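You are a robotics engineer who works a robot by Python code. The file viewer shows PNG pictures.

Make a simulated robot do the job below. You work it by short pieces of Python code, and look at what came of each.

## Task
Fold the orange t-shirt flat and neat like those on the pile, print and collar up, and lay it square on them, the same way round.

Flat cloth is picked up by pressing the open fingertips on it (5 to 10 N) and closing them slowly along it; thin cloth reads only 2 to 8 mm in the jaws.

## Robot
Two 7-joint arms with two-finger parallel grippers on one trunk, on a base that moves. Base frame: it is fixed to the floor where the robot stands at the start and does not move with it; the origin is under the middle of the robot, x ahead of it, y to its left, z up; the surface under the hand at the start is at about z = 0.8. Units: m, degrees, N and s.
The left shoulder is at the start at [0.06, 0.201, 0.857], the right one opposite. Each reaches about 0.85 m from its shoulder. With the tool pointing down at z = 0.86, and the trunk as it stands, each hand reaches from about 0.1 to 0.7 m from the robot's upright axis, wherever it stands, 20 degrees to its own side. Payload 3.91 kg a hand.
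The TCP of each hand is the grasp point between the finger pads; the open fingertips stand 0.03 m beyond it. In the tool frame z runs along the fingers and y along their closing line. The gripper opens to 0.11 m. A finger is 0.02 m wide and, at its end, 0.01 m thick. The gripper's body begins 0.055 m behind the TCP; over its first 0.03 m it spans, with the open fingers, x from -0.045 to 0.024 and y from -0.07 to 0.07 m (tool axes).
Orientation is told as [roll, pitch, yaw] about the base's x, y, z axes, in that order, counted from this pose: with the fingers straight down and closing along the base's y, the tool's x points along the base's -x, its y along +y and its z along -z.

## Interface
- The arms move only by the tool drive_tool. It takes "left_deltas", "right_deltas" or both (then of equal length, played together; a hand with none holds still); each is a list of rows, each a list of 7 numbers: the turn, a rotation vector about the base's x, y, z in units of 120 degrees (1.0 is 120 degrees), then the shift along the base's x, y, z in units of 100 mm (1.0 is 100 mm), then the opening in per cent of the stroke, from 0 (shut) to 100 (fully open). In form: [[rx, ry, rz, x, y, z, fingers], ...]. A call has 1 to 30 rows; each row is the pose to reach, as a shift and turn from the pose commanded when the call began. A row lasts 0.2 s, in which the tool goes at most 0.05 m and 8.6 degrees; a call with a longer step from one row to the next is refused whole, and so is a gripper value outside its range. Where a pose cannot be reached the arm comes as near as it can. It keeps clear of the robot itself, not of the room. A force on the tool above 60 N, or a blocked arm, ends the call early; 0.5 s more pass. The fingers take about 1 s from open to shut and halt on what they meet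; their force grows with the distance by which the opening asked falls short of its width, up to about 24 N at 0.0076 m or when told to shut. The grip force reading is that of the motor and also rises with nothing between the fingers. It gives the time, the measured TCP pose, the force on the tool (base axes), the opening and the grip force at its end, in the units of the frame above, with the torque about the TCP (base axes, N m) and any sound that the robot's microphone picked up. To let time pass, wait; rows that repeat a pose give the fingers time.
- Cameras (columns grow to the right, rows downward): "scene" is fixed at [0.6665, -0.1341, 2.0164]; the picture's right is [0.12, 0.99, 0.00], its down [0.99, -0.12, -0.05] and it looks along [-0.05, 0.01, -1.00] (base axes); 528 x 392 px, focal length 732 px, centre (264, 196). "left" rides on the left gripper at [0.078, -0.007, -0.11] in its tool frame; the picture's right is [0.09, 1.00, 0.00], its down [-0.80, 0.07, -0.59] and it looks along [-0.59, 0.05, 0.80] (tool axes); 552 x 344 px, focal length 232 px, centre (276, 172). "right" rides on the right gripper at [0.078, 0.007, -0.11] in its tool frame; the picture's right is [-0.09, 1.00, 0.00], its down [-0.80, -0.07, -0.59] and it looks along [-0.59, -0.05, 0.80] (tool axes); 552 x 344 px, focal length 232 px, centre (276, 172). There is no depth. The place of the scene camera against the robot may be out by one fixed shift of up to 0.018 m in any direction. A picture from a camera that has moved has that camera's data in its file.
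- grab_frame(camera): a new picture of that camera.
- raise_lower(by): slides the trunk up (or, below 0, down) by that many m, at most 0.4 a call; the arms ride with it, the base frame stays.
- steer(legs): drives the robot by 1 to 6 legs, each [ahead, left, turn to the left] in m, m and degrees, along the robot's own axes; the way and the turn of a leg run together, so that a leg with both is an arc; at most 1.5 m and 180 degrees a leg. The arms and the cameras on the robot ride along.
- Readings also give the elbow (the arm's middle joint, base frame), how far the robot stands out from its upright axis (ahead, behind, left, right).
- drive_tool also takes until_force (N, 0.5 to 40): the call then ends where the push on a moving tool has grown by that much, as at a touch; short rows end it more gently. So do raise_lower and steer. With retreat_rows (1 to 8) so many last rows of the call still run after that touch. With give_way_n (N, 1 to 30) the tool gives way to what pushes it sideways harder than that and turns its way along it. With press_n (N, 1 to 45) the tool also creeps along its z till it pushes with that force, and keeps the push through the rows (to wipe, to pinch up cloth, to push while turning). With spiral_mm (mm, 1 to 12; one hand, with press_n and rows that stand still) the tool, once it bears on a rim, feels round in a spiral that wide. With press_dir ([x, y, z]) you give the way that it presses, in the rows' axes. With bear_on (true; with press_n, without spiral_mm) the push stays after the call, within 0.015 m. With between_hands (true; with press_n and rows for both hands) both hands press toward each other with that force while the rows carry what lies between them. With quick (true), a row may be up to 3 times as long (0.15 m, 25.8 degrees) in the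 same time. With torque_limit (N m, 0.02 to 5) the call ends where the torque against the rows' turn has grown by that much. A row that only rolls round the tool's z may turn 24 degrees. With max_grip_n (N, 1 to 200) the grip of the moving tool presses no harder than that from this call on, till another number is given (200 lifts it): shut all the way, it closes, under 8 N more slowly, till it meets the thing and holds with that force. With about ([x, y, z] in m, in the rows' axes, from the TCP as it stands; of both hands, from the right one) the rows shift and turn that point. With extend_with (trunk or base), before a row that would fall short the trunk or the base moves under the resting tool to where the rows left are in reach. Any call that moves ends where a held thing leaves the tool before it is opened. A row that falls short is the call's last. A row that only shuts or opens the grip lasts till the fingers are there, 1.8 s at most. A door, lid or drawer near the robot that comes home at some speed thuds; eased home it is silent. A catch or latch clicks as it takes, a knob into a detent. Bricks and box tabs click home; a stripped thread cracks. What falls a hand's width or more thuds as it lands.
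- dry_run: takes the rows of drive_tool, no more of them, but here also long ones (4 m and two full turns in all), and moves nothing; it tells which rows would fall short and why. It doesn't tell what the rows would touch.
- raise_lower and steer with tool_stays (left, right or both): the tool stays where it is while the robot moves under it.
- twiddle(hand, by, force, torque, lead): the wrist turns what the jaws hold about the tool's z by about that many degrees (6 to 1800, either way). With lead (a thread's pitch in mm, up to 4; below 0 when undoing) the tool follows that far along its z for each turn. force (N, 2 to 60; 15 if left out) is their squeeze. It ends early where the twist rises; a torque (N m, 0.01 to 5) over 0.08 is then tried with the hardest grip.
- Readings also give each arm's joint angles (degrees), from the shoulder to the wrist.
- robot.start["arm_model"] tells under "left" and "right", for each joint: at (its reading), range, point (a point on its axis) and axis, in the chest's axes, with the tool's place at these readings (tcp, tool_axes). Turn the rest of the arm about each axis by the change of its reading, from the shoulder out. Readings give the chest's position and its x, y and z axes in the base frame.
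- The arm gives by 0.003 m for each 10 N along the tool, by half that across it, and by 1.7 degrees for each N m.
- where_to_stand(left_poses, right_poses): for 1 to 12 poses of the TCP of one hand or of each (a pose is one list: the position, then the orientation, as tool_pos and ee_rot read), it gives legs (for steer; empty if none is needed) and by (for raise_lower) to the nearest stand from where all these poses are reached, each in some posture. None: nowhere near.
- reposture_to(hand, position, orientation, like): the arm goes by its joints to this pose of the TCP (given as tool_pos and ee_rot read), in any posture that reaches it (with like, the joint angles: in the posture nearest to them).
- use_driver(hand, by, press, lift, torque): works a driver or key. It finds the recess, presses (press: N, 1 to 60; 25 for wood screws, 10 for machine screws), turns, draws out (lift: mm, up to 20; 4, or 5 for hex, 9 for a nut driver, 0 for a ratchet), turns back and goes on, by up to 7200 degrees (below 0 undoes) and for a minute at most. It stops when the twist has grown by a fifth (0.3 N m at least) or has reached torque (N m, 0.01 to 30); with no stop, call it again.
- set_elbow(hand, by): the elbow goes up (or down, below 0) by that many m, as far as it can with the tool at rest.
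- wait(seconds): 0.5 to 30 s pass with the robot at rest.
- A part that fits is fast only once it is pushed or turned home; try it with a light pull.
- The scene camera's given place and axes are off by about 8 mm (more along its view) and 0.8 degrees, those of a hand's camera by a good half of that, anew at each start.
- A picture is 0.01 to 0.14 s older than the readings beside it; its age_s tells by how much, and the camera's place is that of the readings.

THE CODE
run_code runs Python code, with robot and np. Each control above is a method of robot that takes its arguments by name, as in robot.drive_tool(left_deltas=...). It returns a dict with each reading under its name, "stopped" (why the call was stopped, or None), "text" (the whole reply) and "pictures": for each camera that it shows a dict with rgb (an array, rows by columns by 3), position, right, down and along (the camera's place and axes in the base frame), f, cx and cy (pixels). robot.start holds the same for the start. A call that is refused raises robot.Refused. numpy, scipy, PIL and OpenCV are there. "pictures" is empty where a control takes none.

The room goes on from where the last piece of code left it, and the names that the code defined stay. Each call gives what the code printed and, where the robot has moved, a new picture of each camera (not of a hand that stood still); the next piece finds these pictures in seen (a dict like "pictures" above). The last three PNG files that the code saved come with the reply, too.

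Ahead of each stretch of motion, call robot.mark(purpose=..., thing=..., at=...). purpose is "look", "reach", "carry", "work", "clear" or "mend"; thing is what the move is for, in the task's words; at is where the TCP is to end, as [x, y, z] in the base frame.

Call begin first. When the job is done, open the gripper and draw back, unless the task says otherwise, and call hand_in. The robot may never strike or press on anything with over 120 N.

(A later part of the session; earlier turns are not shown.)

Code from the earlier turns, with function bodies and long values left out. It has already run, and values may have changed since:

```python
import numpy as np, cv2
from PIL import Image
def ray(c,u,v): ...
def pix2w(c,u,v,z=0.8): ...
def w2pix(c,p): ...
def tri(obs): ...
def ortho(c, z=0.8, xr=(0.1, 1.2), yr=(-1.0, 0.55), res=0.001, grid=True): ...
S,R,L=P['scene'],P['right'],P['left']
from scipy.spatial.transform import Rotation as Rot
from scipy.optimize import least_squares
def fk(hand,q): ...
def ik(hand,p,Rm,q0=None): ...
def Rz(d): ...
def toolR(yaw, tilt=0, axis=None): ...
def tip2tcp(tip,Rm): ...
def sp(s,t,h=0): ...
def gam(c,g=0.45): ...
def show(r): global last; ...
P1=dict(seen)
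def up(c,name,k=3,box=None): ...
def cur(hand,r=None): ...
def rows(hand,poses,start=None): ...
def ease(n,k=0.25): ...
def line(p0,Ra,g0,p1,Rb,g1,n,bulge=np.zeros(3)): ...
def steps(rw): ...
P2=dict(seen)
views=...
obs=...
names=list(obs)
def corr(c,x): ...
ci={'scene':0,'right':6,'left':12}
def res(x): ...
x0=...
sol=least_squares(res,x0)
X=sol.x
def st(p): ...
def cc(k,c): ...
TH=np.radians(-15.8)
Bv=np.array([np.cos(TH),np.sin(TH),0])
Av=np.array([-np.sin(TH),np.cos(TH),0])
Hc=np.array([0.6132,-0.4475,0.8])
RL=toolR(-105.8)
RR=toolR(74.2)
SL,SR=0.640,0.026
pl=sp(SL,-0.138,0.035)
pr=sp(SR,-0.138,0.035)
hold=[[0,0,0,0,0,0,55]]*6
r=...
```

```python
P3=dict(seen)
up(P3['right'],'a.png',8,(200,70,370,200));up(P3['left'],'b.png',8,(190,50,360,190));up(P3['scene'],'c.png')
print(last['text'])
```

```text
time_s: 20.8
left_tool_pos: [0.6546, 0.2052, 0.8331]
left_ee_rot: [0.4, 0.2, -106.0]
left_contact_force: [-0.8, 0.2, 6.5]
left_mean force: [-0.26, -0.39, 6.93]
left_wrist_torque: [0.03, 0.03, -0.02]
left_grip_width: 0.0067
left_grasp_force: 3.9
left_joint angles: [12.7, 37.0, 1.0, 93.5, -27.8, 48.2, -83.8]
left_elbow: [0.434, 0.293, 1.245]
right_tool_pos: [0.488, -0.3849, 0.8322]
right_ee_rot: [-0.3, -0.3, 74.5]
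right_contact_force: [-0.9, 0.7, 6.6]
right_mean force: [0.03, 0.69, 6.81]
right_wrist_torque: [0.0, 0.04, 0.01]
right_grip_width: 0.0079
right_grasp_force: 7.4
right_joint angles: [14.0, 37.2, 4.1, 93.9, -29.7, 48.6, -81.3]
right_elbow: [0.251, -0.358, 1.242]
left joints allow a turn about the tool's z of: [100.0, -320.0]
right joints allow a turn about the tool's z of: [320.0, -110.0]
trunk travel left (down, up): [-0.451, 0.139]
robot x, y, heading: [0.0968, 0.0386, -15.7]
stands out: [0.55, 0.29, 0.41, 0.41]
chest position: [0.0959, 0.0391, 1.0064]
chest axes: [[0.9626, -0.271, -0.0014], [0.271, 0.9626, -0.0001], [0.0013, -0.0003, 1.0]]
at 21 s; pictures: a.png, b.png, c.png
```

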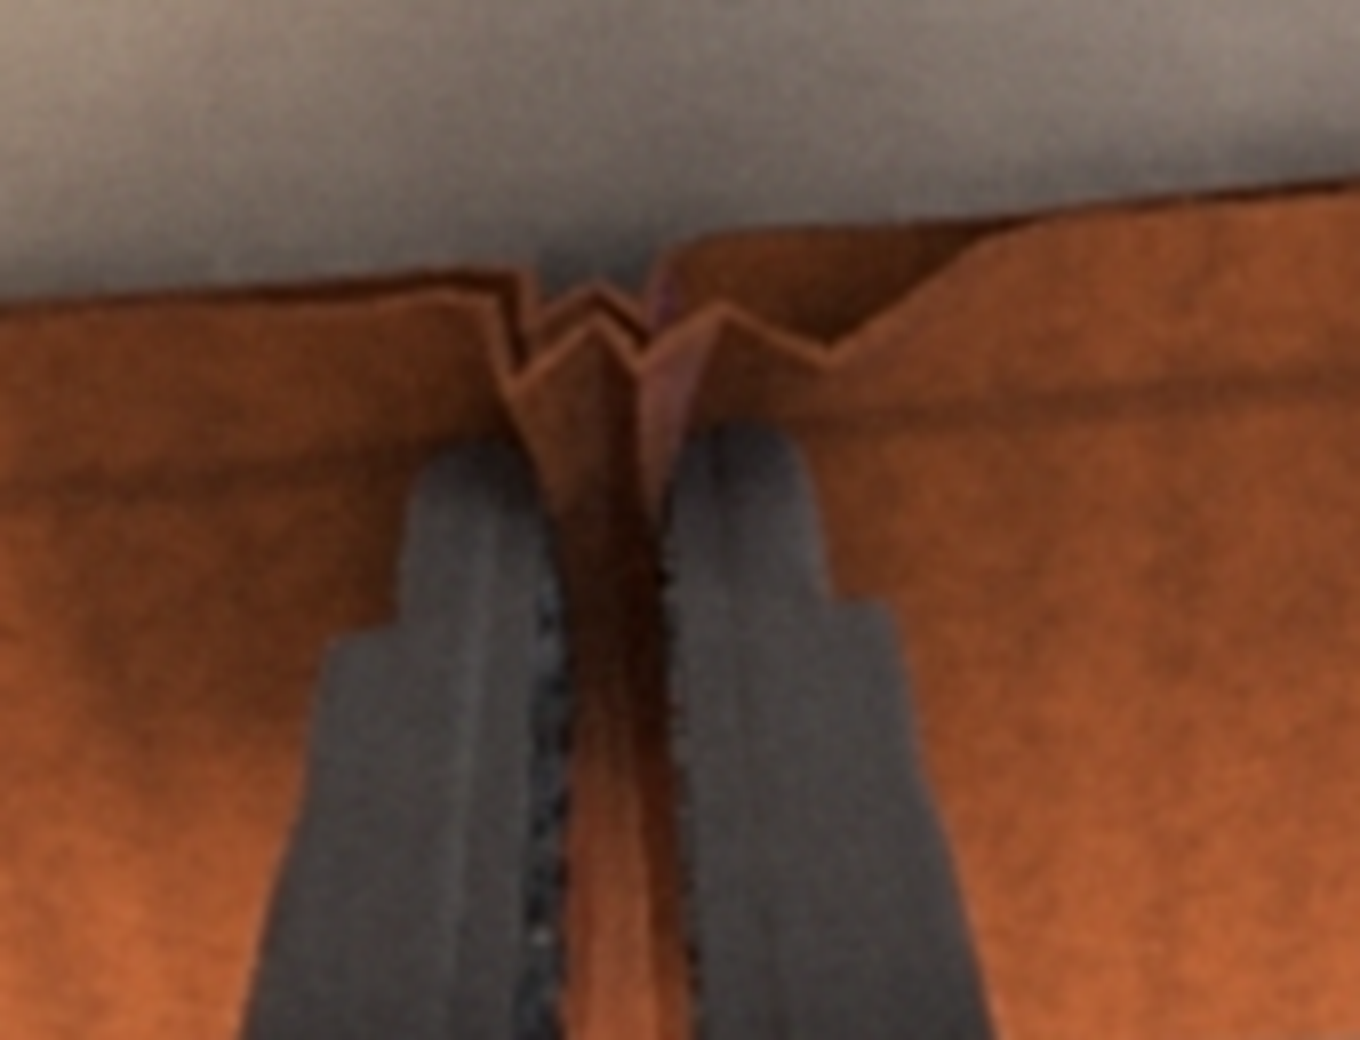

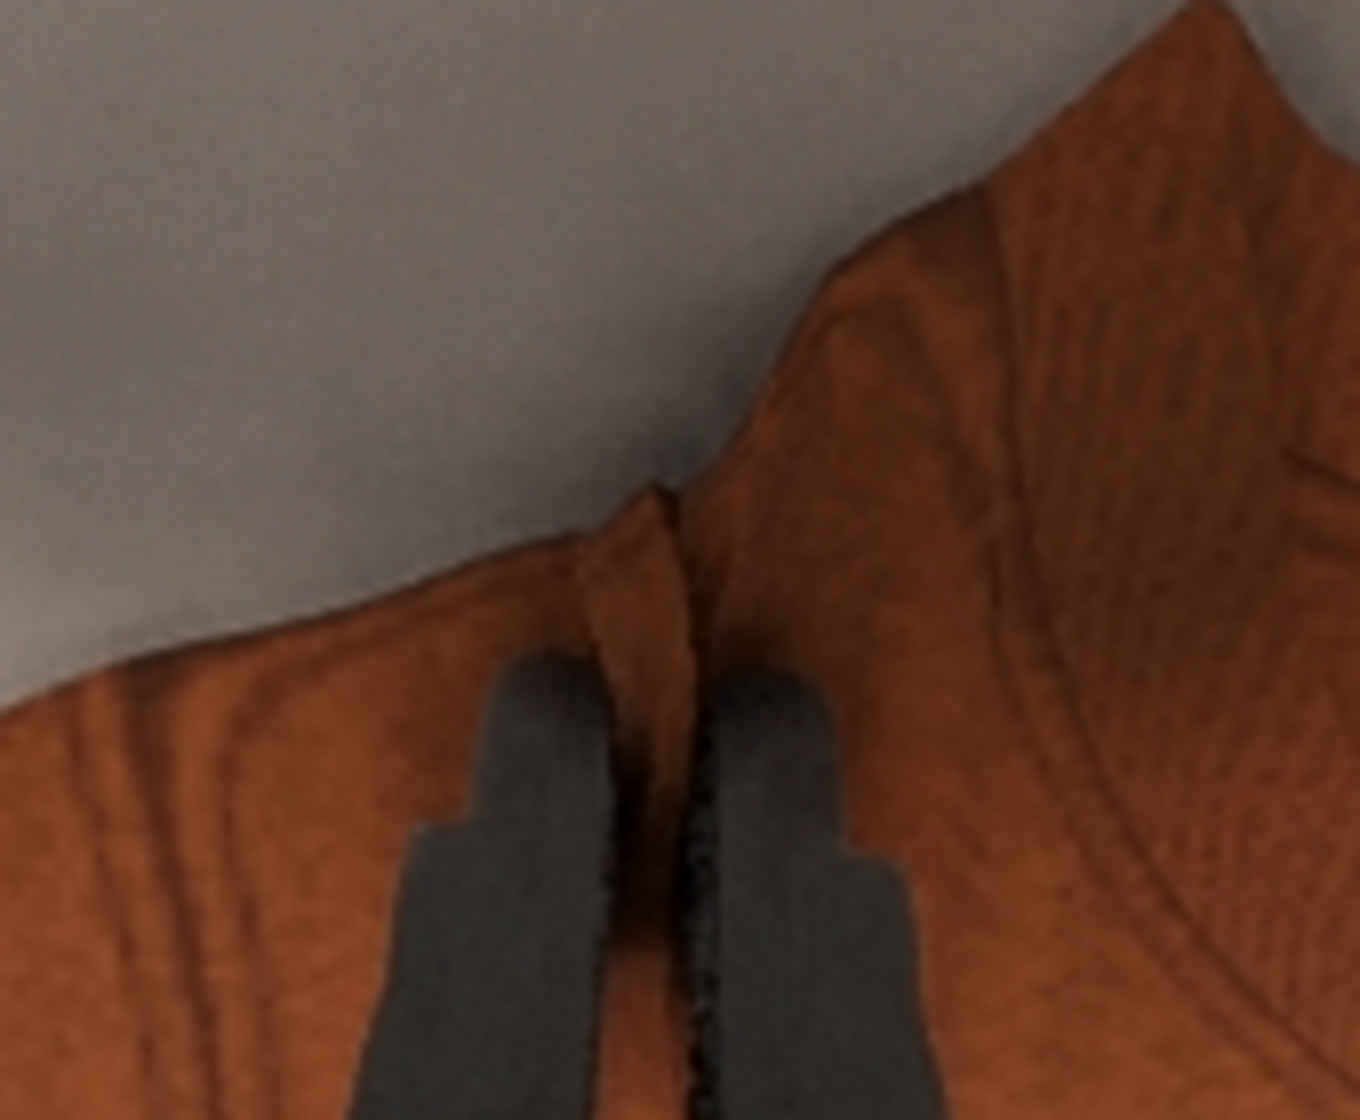

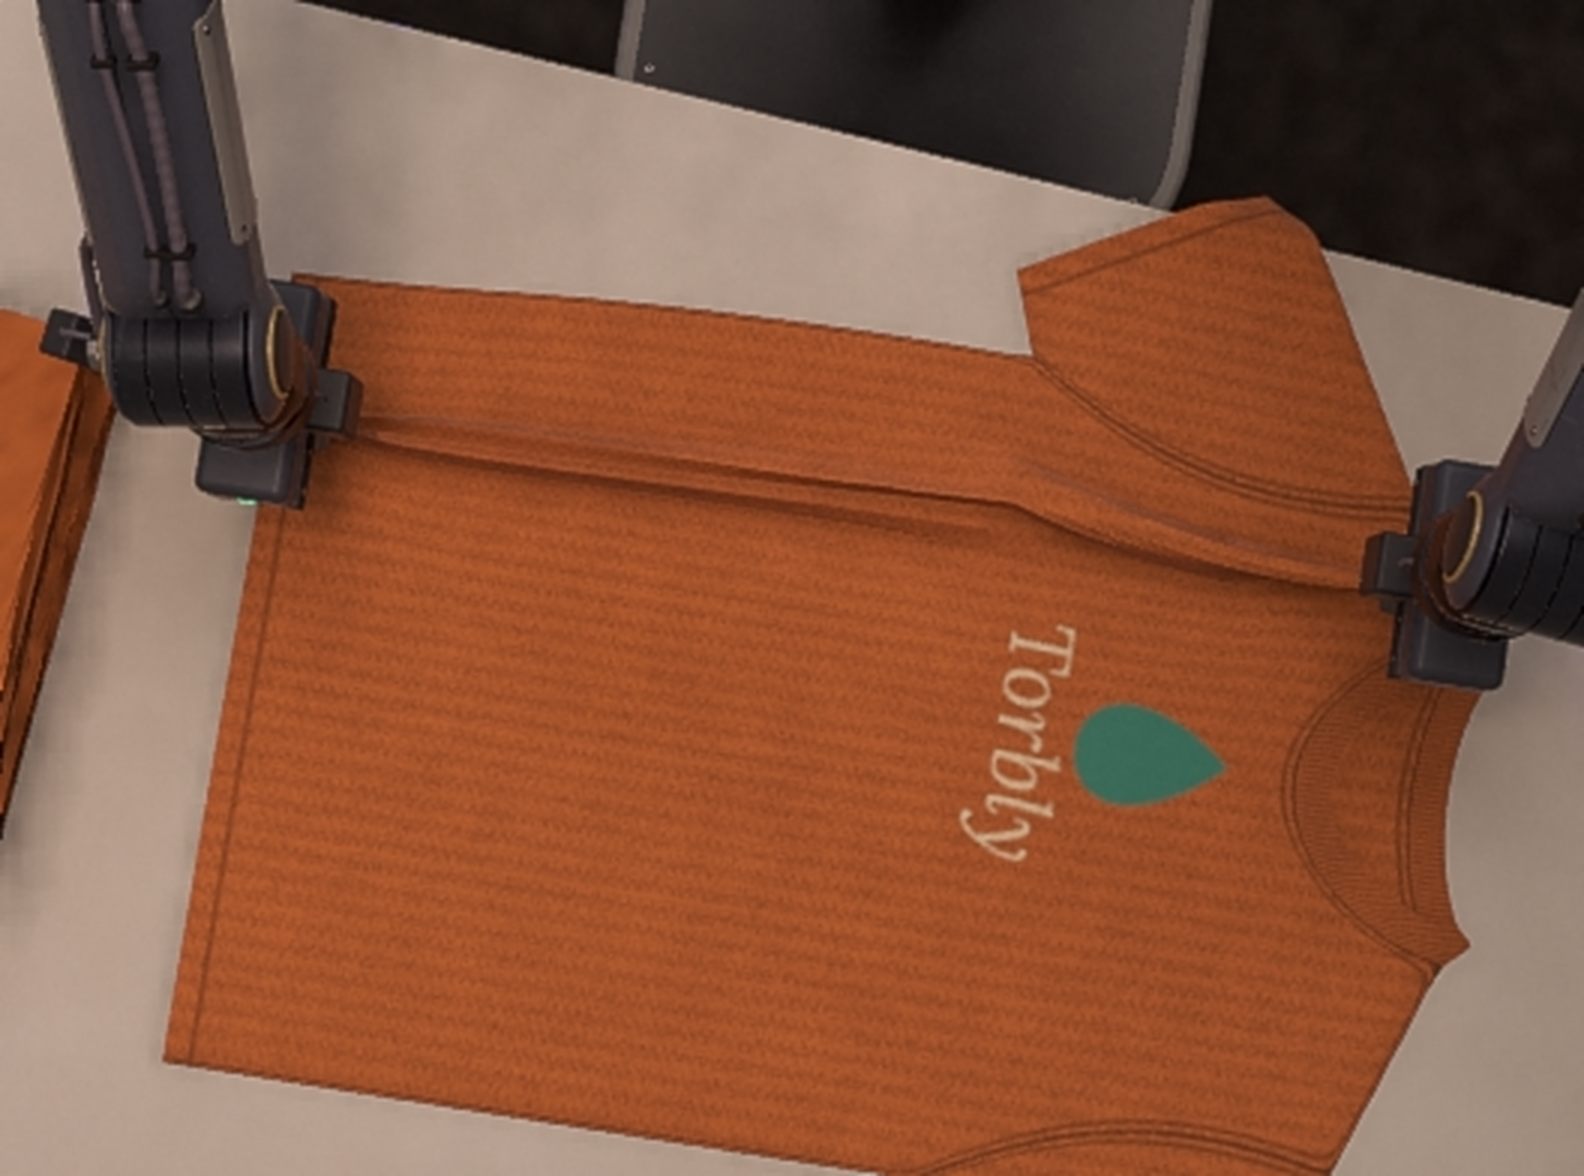

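```python
print(st(pix2w(cc('scene',P3['scene']),1268/3,197/3,0.795)))
def fpose(hand,t,h,tilt,ds=0.0,g=0,s=None):
    s0,yw=(SL+ds,-105.8) if hand=='left' else (SR-ds,74.2)
    Rm=toolR(yw,tilt);return tip2tcp(sp(s0 if s is None else s,t,h),Rm),Rm,g
def path(keys,n,k=0.25):
    # keys: rows of (t,h,tilt,ds,g); smooth spline by arc length
    from scipy.interpolate import PchipInterpolator
    K=np.array(keys,float);d=np.r_[0,np.cumsum(np.hypot(*np.diff(K[:,:2],axis=0).T)+1e-4)];d/=d[-1]
    return PchipInterpolator(d,K)(ease(n,k))
def both(pp): return dict(left_deltas=rows('left',[fpose('left',*p) for p in pp]),right_deltas=rows('right',[fpose('right',*p) for p in pp]))
pp=path([(-0.138,0.002,0,0,0),(-0.134,0.022,0,0.001,0),(-0.085,0.095,5,0.003,0)],8)
a=both(pp);print(steps(a['left_deltas']))
robot.mark(purpose='work',thing='orange t-shirt: fold the near side under',at=list(map(float,fpose('left',0.09,0.255,25)[0])))
r=robot.drive_tool(**a);show(r)
```

```text
(0.5376, -0.346)
(np.float64(0.0171), np.float64(1.32))
stopped: None t 22.9
left [0.7035, 0.1956, 0.9219] [4.6, -0.1, -105.9] F [-0.3, -1.3, -0.3] w 0.0065 g 3.0 q [10.7, 33.4, 4.0, 81.2, -24.7, 60.2, -87.1]
right [0.5354, -0.4007, 0.9219] [-4.6, 0.2, 74.2] F [0.3, 1.2, -0.4] w 0.0077 g 7.4 q [11.1, 33.5, 6.7, 82.0, -27.0, 60.4, -83.8]
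base [0.0967, 0.0385, -15.7] chest [0.0969, 0.0389, 1.0063]
at 23 s; pictures: scene, right, left
```

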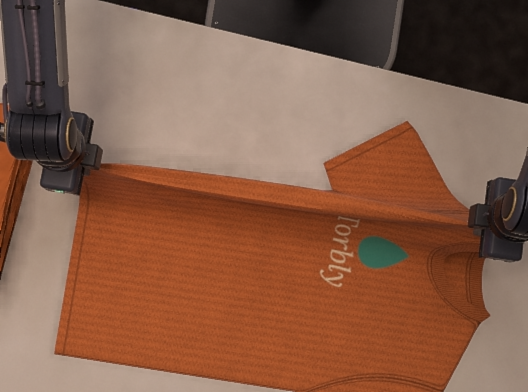

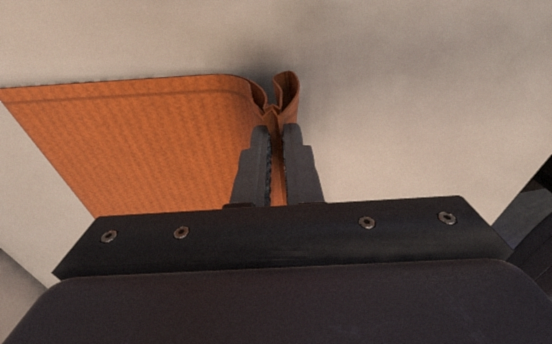

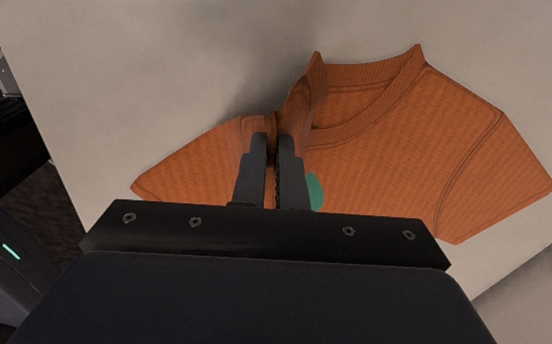

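```python
pp=path([(-0.085,0.095,5,0.003,0),(0.0,0.18,14,0.003,0),(0.08,0.245,22,0.003,0)],10)
a=both(pp);print(steps(a['left_deltas']),robot.dry_run(**a)['text'])
r=robot.drive_tool(**a);show(r)
```

```text
(np.float64(0.0274), np.float64(2.2)) every row is in reach
stopped: None t 26.4
left [0.8547, 0.1519, 1.0727] [21.9, 0.2, -106.0] F [-0.7, -0.9, -0.5] w 0.0062 g 2.3 q [3.7, 49.1, 7.0, 30.0, -24.4, 78.3, -94.3]
right [0.6855, -0.4445, 1.0725] [-22.1, 0.3, 74.3] F [0.4, 1.0, -0.4] w 0.0074 g 6.2 q [3.7, 48.3, 9.5, 32.3, -27.0, 77.3, -92.1]
base [0.0967, 0.0385, -15.7] chest [0.0974, 0.0387, 1.0063]
at 26 s; pictures: scene, right, left
```

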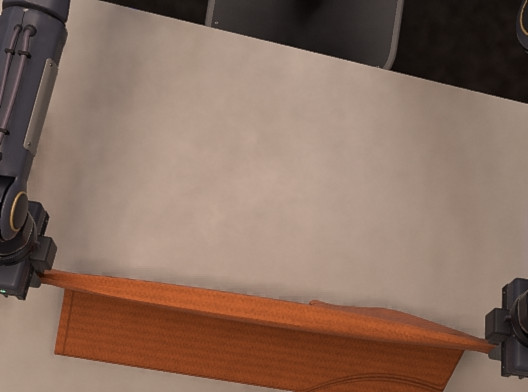

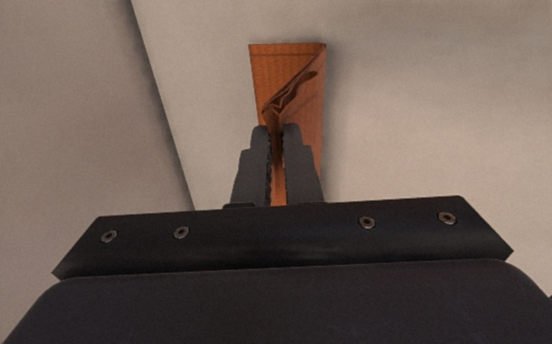

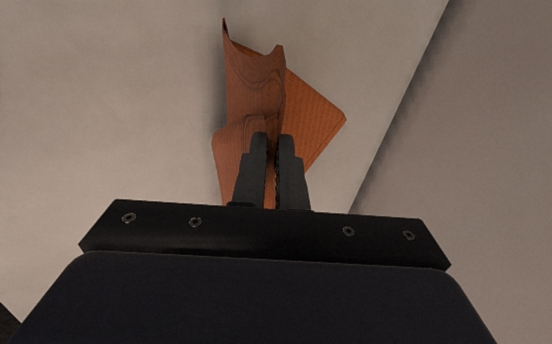

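```python
P4=dict(seen)
up(P4['right'],'a.png',6,(190,20,370,210));up(P4['left'],'b.png',6,(180,10,380,210));up(P4['scene'],'c.png',3,(0,200,528,392))
```

```text
at 26 s; pictures: a.png, b.png, c.png
```

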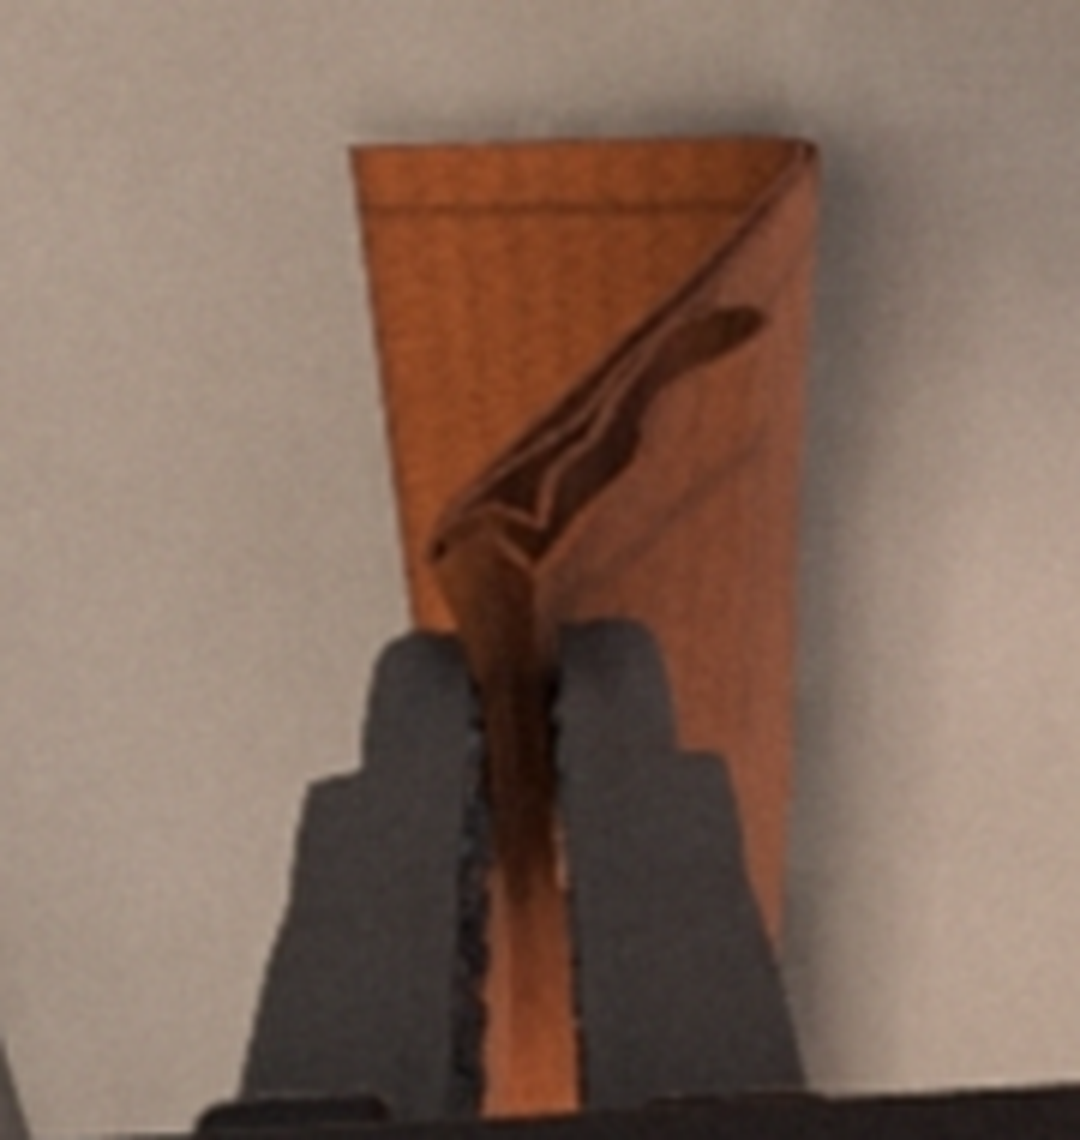

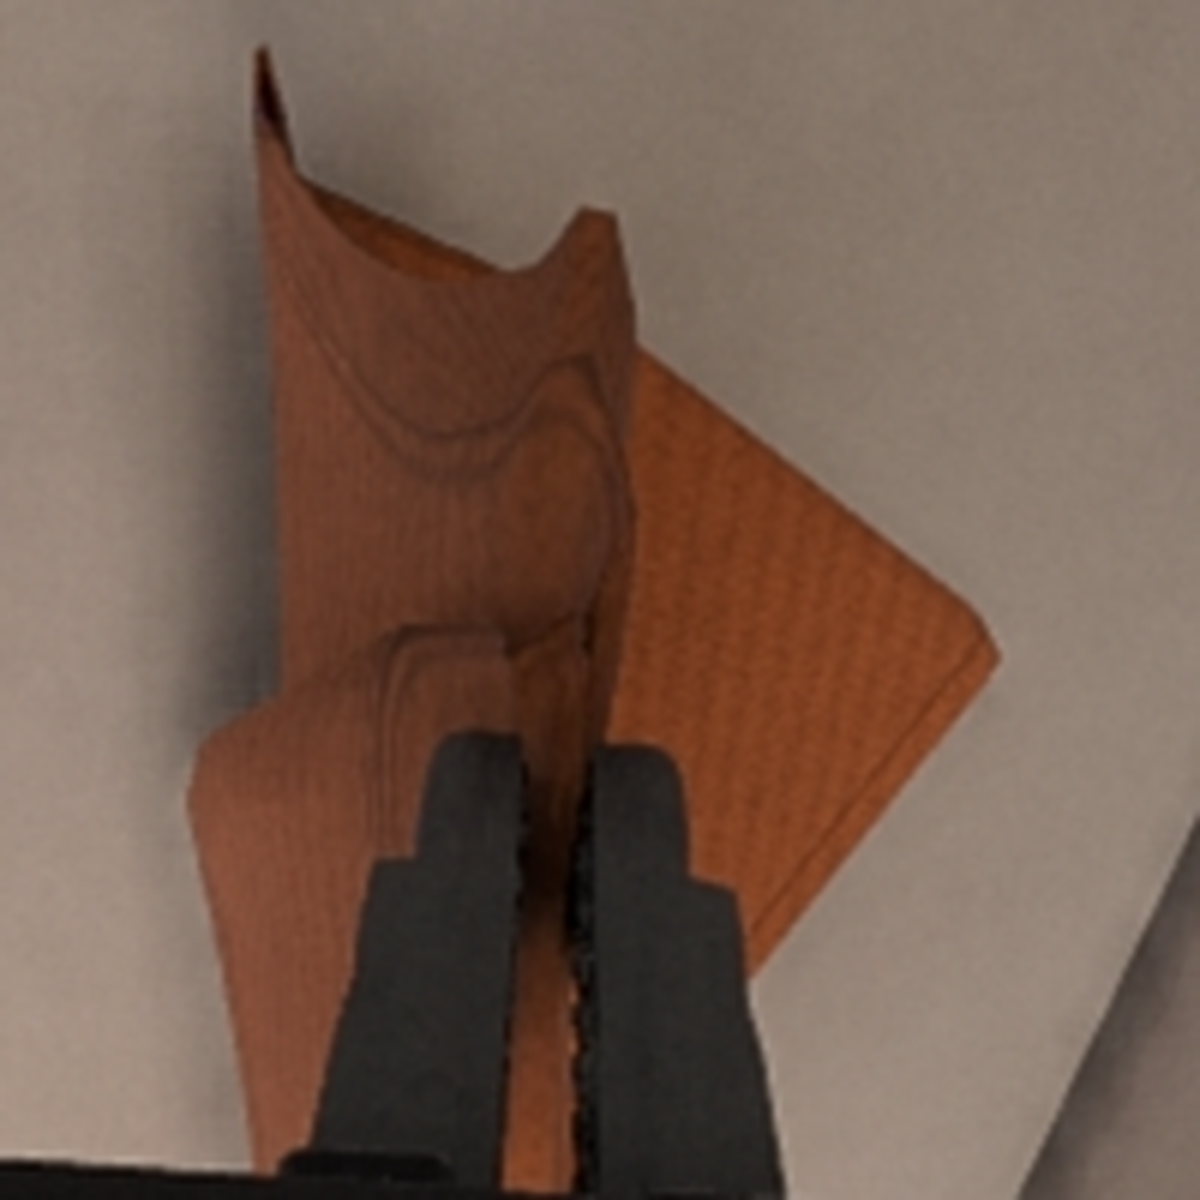

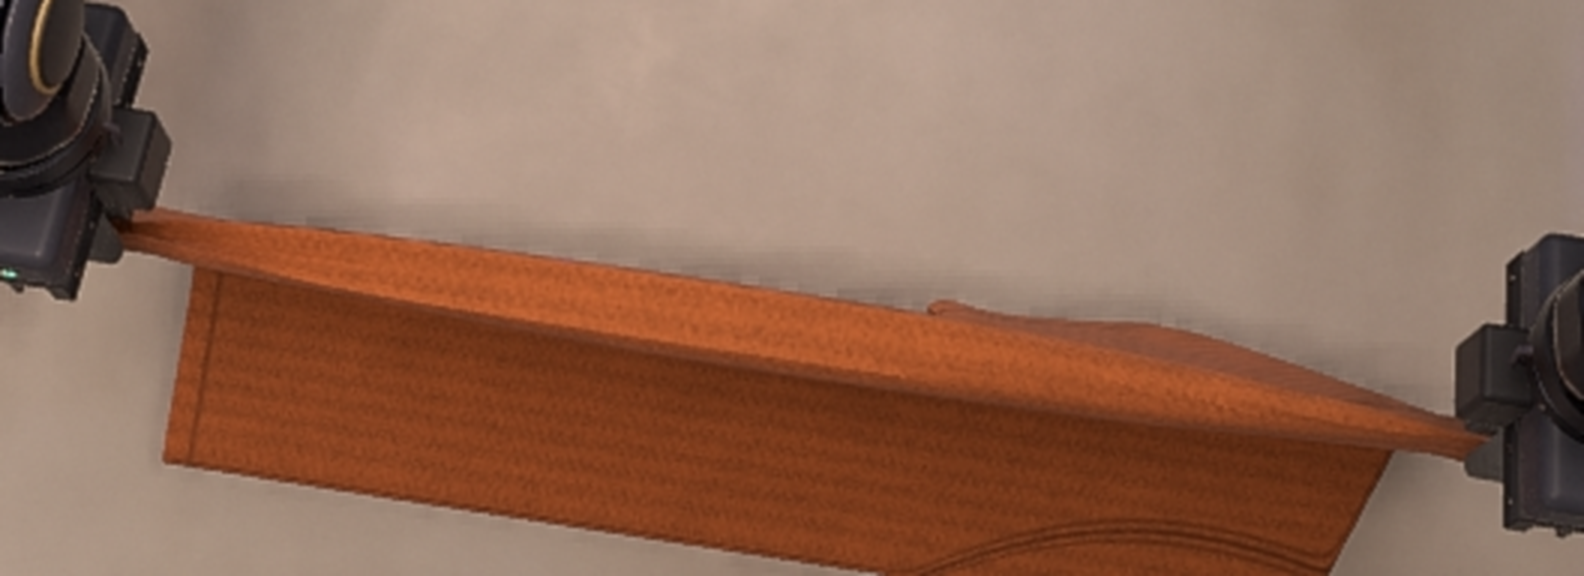

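```python
pp=path([(0.08,0.245,22,0.003,0),(0.03,0.228,22,0.003,0),(-0.06,0.155,23,0.003,0),(-0.16,0.062,25,0.003,0),(-0.21,0.025,26,0.003,0),(-0.245,0.013,26,0.003,0)],24,0.2)
a=both(pp);print(steps(a['left_deltas']));d=robot.dry_run(**a)['text'];print(d)
if 'every row' in d:
    robot.mark(purpose='work',thing='orange t-shirt: fold the near side under',at=list(map(float,fpose('left',*pp[-1])[0])))
    r=robot.drive_tool(**a);show(r)
```

```text
(np.float64(0.0213), np.float64(0.41))
every row is in reach
stopped: None t 33.0
left [0.5394, 0.2416, 0.8403] [26.2, -0.1, -105.7] F [-0.1, -0.7, -0.1] w 0.0046 g 23.4 q [-1.2, 16.8, -28.6, 135.0, -47.1, -3.1, -71.0]
right [0.3699, -0.3549, 0.8401] [-26.0, -0.2, 74.1] F [0.6, 1.1, 0.0] w 0.0074 g 6.4 q [-10.2, 18.4, -36.5, 136.0, -53.8, -4.8, -61.5]
base [0.0968, 0.0385, -15.7] chest [0.0958, 0.0391, 1.0063]
at 33 s; pictures: scene, right, left
```

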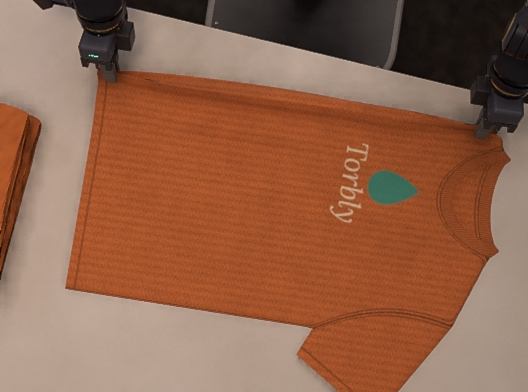

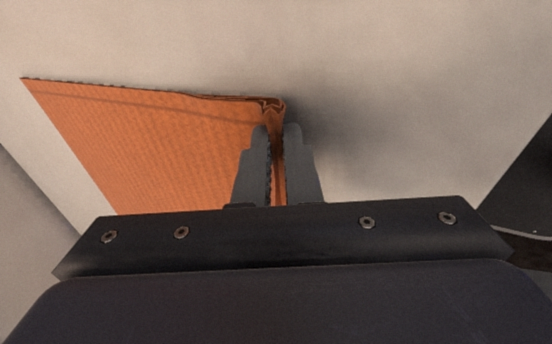

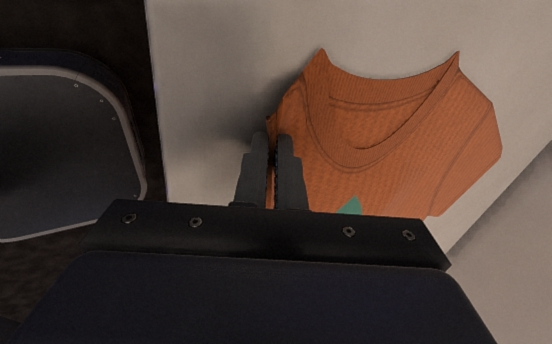

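```python
P5=dict(seen)
up(P5['right'],'a.png',8,(150,70,340,190));up(P5['left'],'b.png',7,(220,40,420,210));up(P5['scene'],'c.png',3)
```

```text
at 33 s; pictures: a.png, b.png, c.png
```

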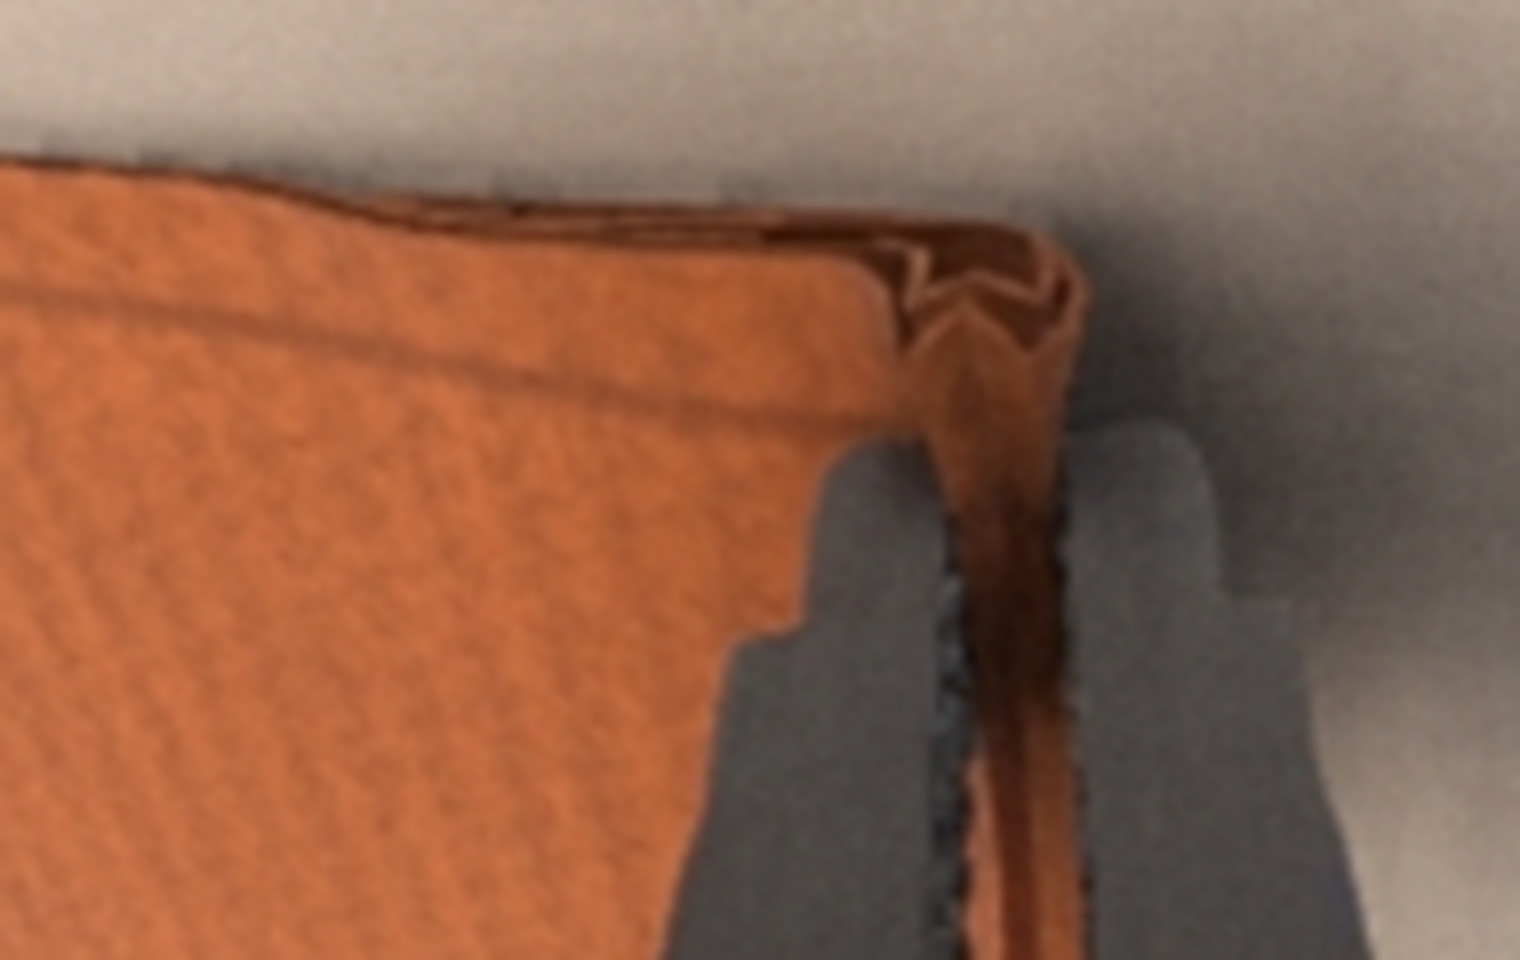

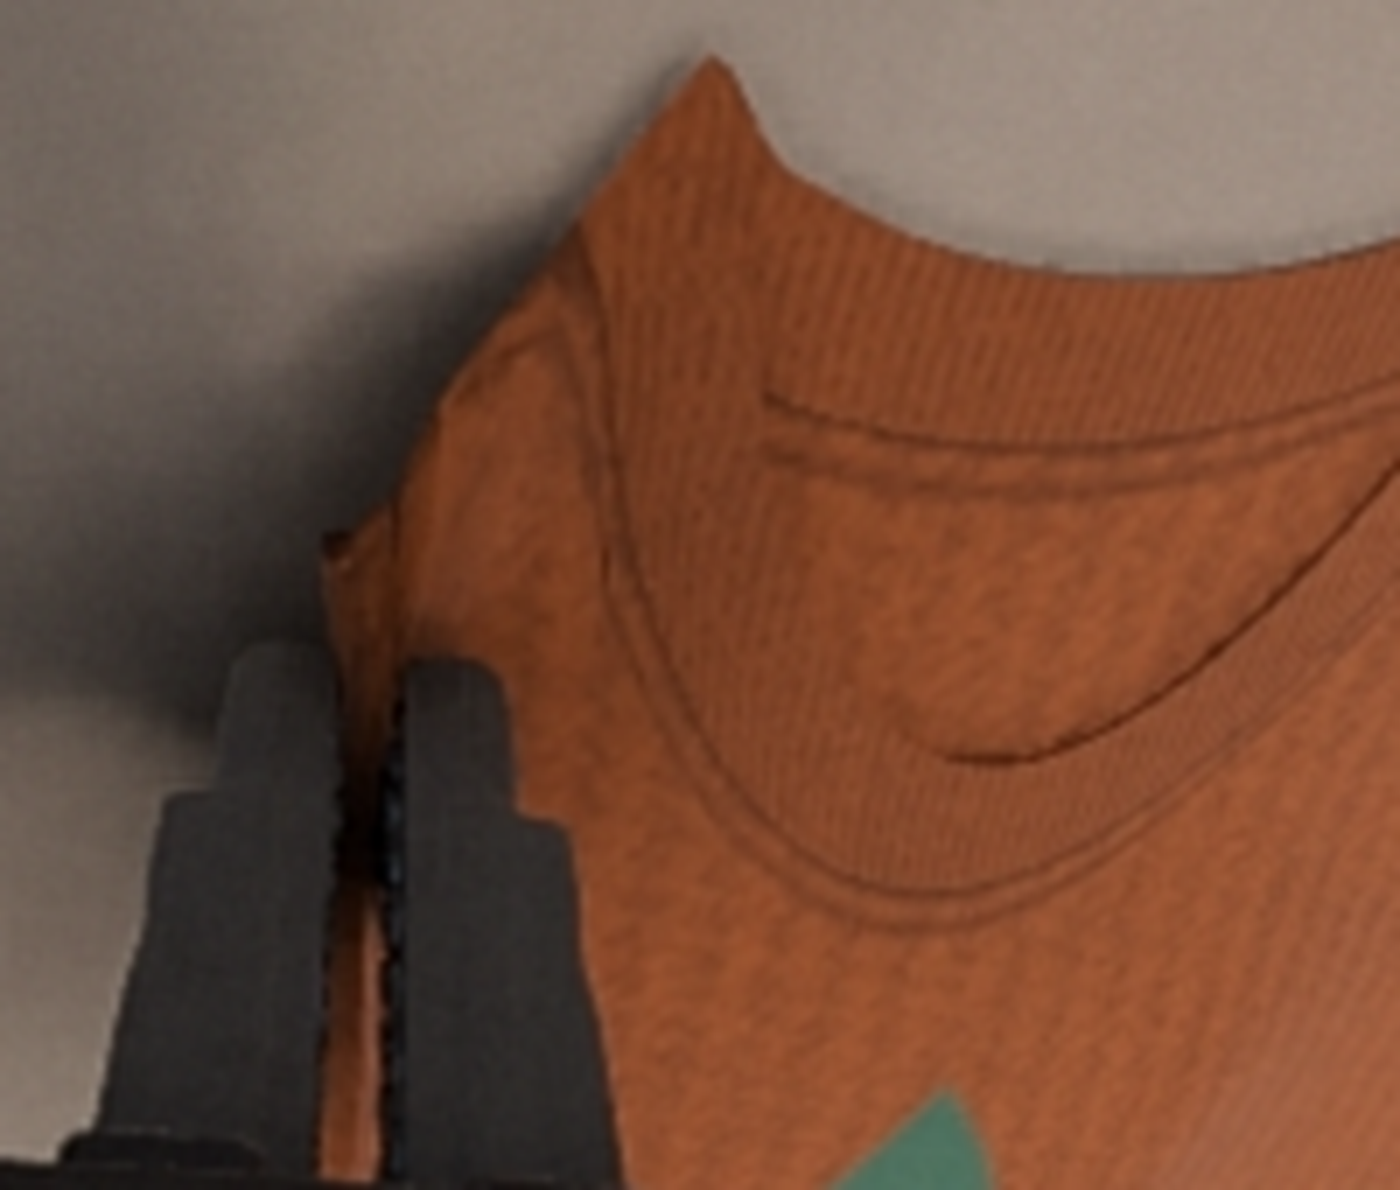

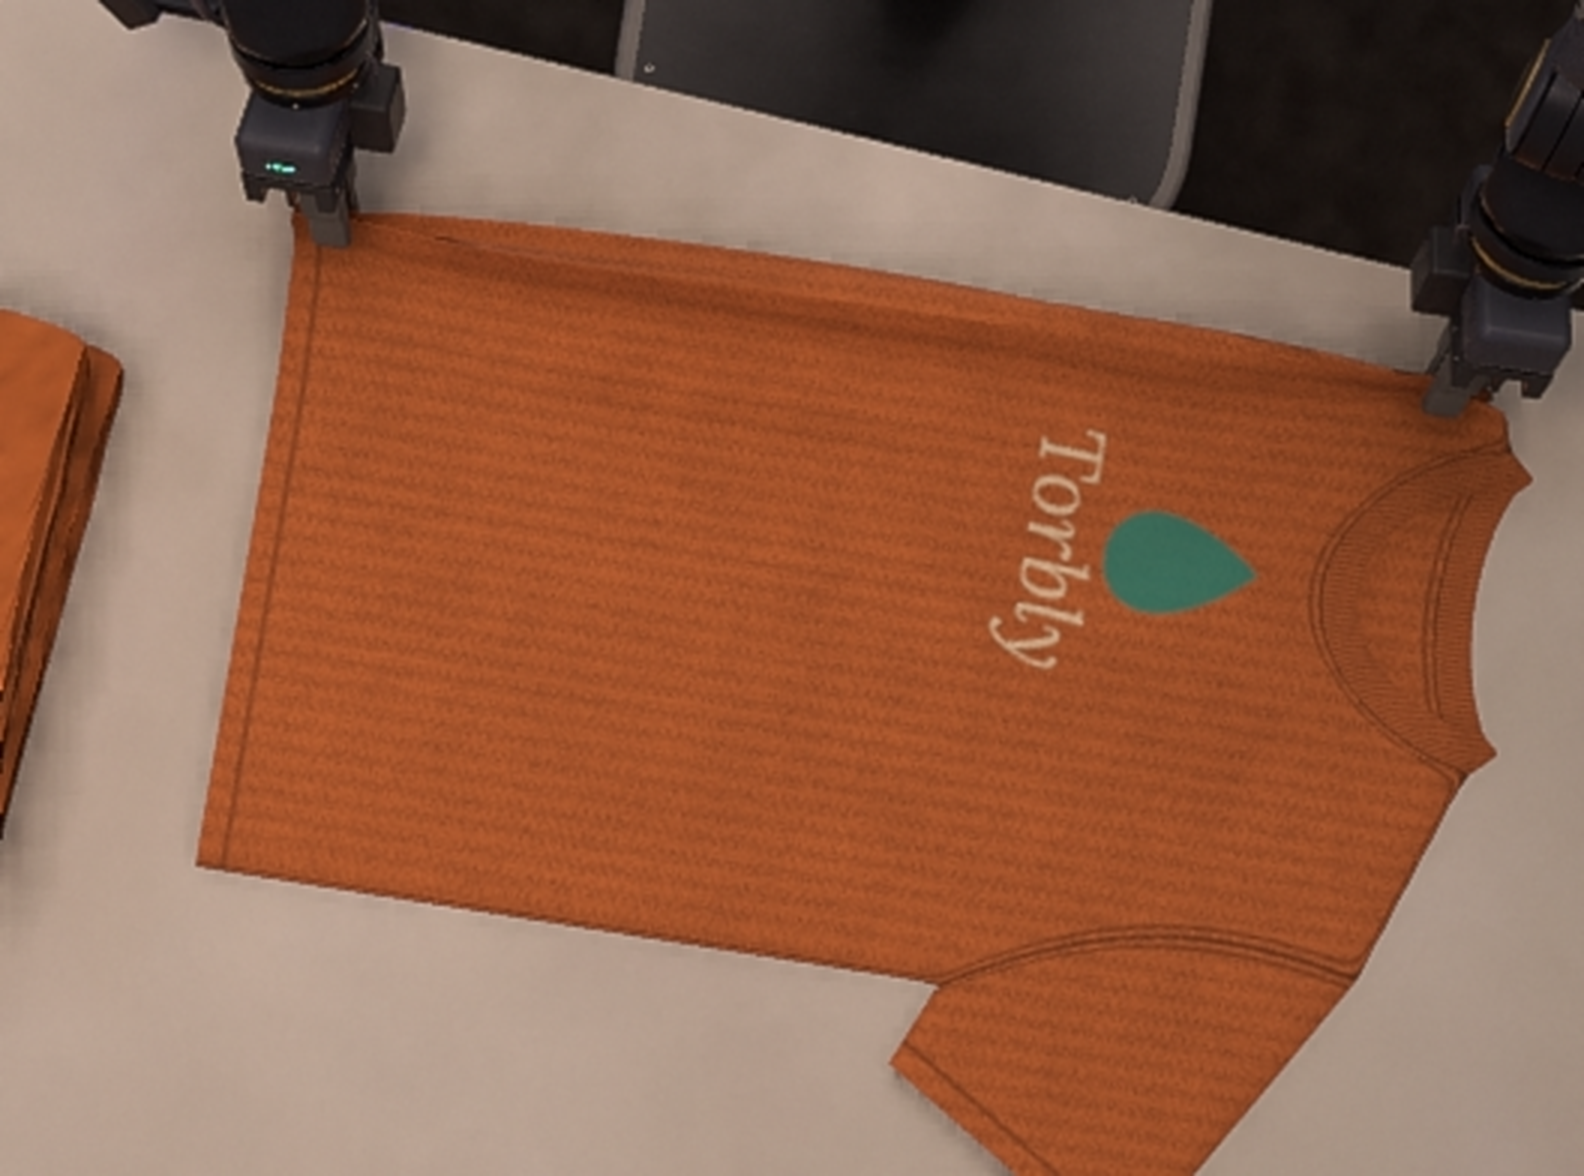

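```python
pp=[(-0.245,0.013,26,0.001,10),(-0.250,0.015,24,0,22),(-0.257,0.018,22,0,34),(-0.262,0.021,20,0,40),(-0.267,0.026,18,0,44),(-0.272,0.038,15,0,45),(-0.272,0.055,11,0,45),(-0.268,0.07,8,0,45)]
a=both(pp);print(steps(a['left_deltas']))
robot.mark(purpose='clear',thing='orange t-shirt',at=list(map(float,fpose('left',*pp[-1])[0])))
r=robot.drive_tool(**a);show(r)
```

```text
(np.float64(0.0176), np.float64(4.0))
stopped: None t 35.3
left [0.5251, 0.2422, 0.8999] [8.0, -0.3, -105.5] F [-0.2, 0.0, -0.1] w 0.0485 g 0.1 q [13.0, 7.6, -1.9, 123.7, -27.1, 38.6, -86.2]
right [0.3586, -0.3484, 0.8997] [-8.2, -0.2, 73.9] F [-0.2, 0.0, -0.3] w 0.0485 g 0.2 q [11.2, 7.6, -1.9, 124.6, -28.1, 38.2, -83.3]
base [0.0968, 0.0385, -15.7] chest [0.0956, 0.0391, 1.0063]
at 35 s; pictures: scene, right, left
```

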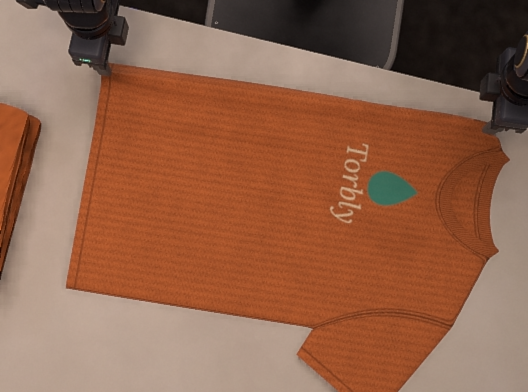

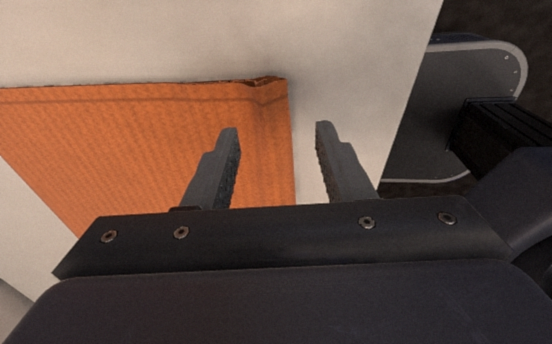

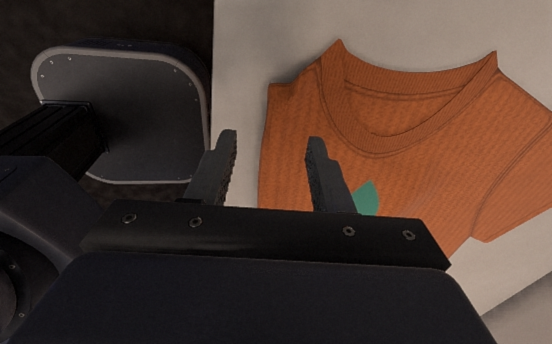

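```python
P6=dict(seen)
def ost(c,z=0.803,sr=(-0.08,0.8),tr=(-0.36,0.36),res=0.0006,step=0.05):
    ts=np.arange(tr[1],tr[0],-res);ss=np.arange(sr[1],sr[0],-res)
    T,Sg=np.meshgrid(ts,ss,indexing='ij')
    pts=Hc+Sg[...,None]*Av+T[...,None]*Bv;pts[...,2]=z
    u,v,a=w2pix(c,pts);u=np.where(a>0.01,u,-10);v=np.where(a>0.01,v,-10)
    im=cv2.remap(np.ascontiguousarray(c['rgb']),(u-0.5).astype(np.float32),(v-0.5).astype(np.float32),cv2.INTER_CUBIC)
    ov=im.copy()
    for t in np.arange(np.ceil(tr[0]/step)*step,tr[1],step):
        k=int(round((tr[1]-t)/res));cv2.line(ov,(0,k),(im.shape[1],k),(0,200,255),1)
    for s in np.arange(np.ceil(sr[0]/step)*step,sr[1],step):
        k=int(round((sr[1]-s)/res));cv2.line(ov,(k,0),(k,im.shape[0]),(0,200,255),1)
    im=cv2.addWeighted(ov,0.4,im,0.6,0)
    for t in np.arange(np.ceil(tr[0]/step)*step,tr[1],step): cv2.putText(im,f'{t:.2f}',(2,int(round((tr[1]-t)/res))-2),0,0.5,(255,255,0),1)
    for s in np.arange(np.ceil(sr[0]/step)*step,sr[1],step): cv2.putText(im,f'{s:.2f}',(int(round((sr[1]-s)/res))+2,14),0,0.5,(255,255,0),1)
    return im
Image.fromarray(ost(cc('scene',P6['scene']))).save('c.png')
up(P6['right'],'a.png',8,(150,55,340,160));up(P6['left'],'b.png',5,(230,20,552,260))
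```

```text
at 35 s; pictures: c.png, a.png, b.png
```

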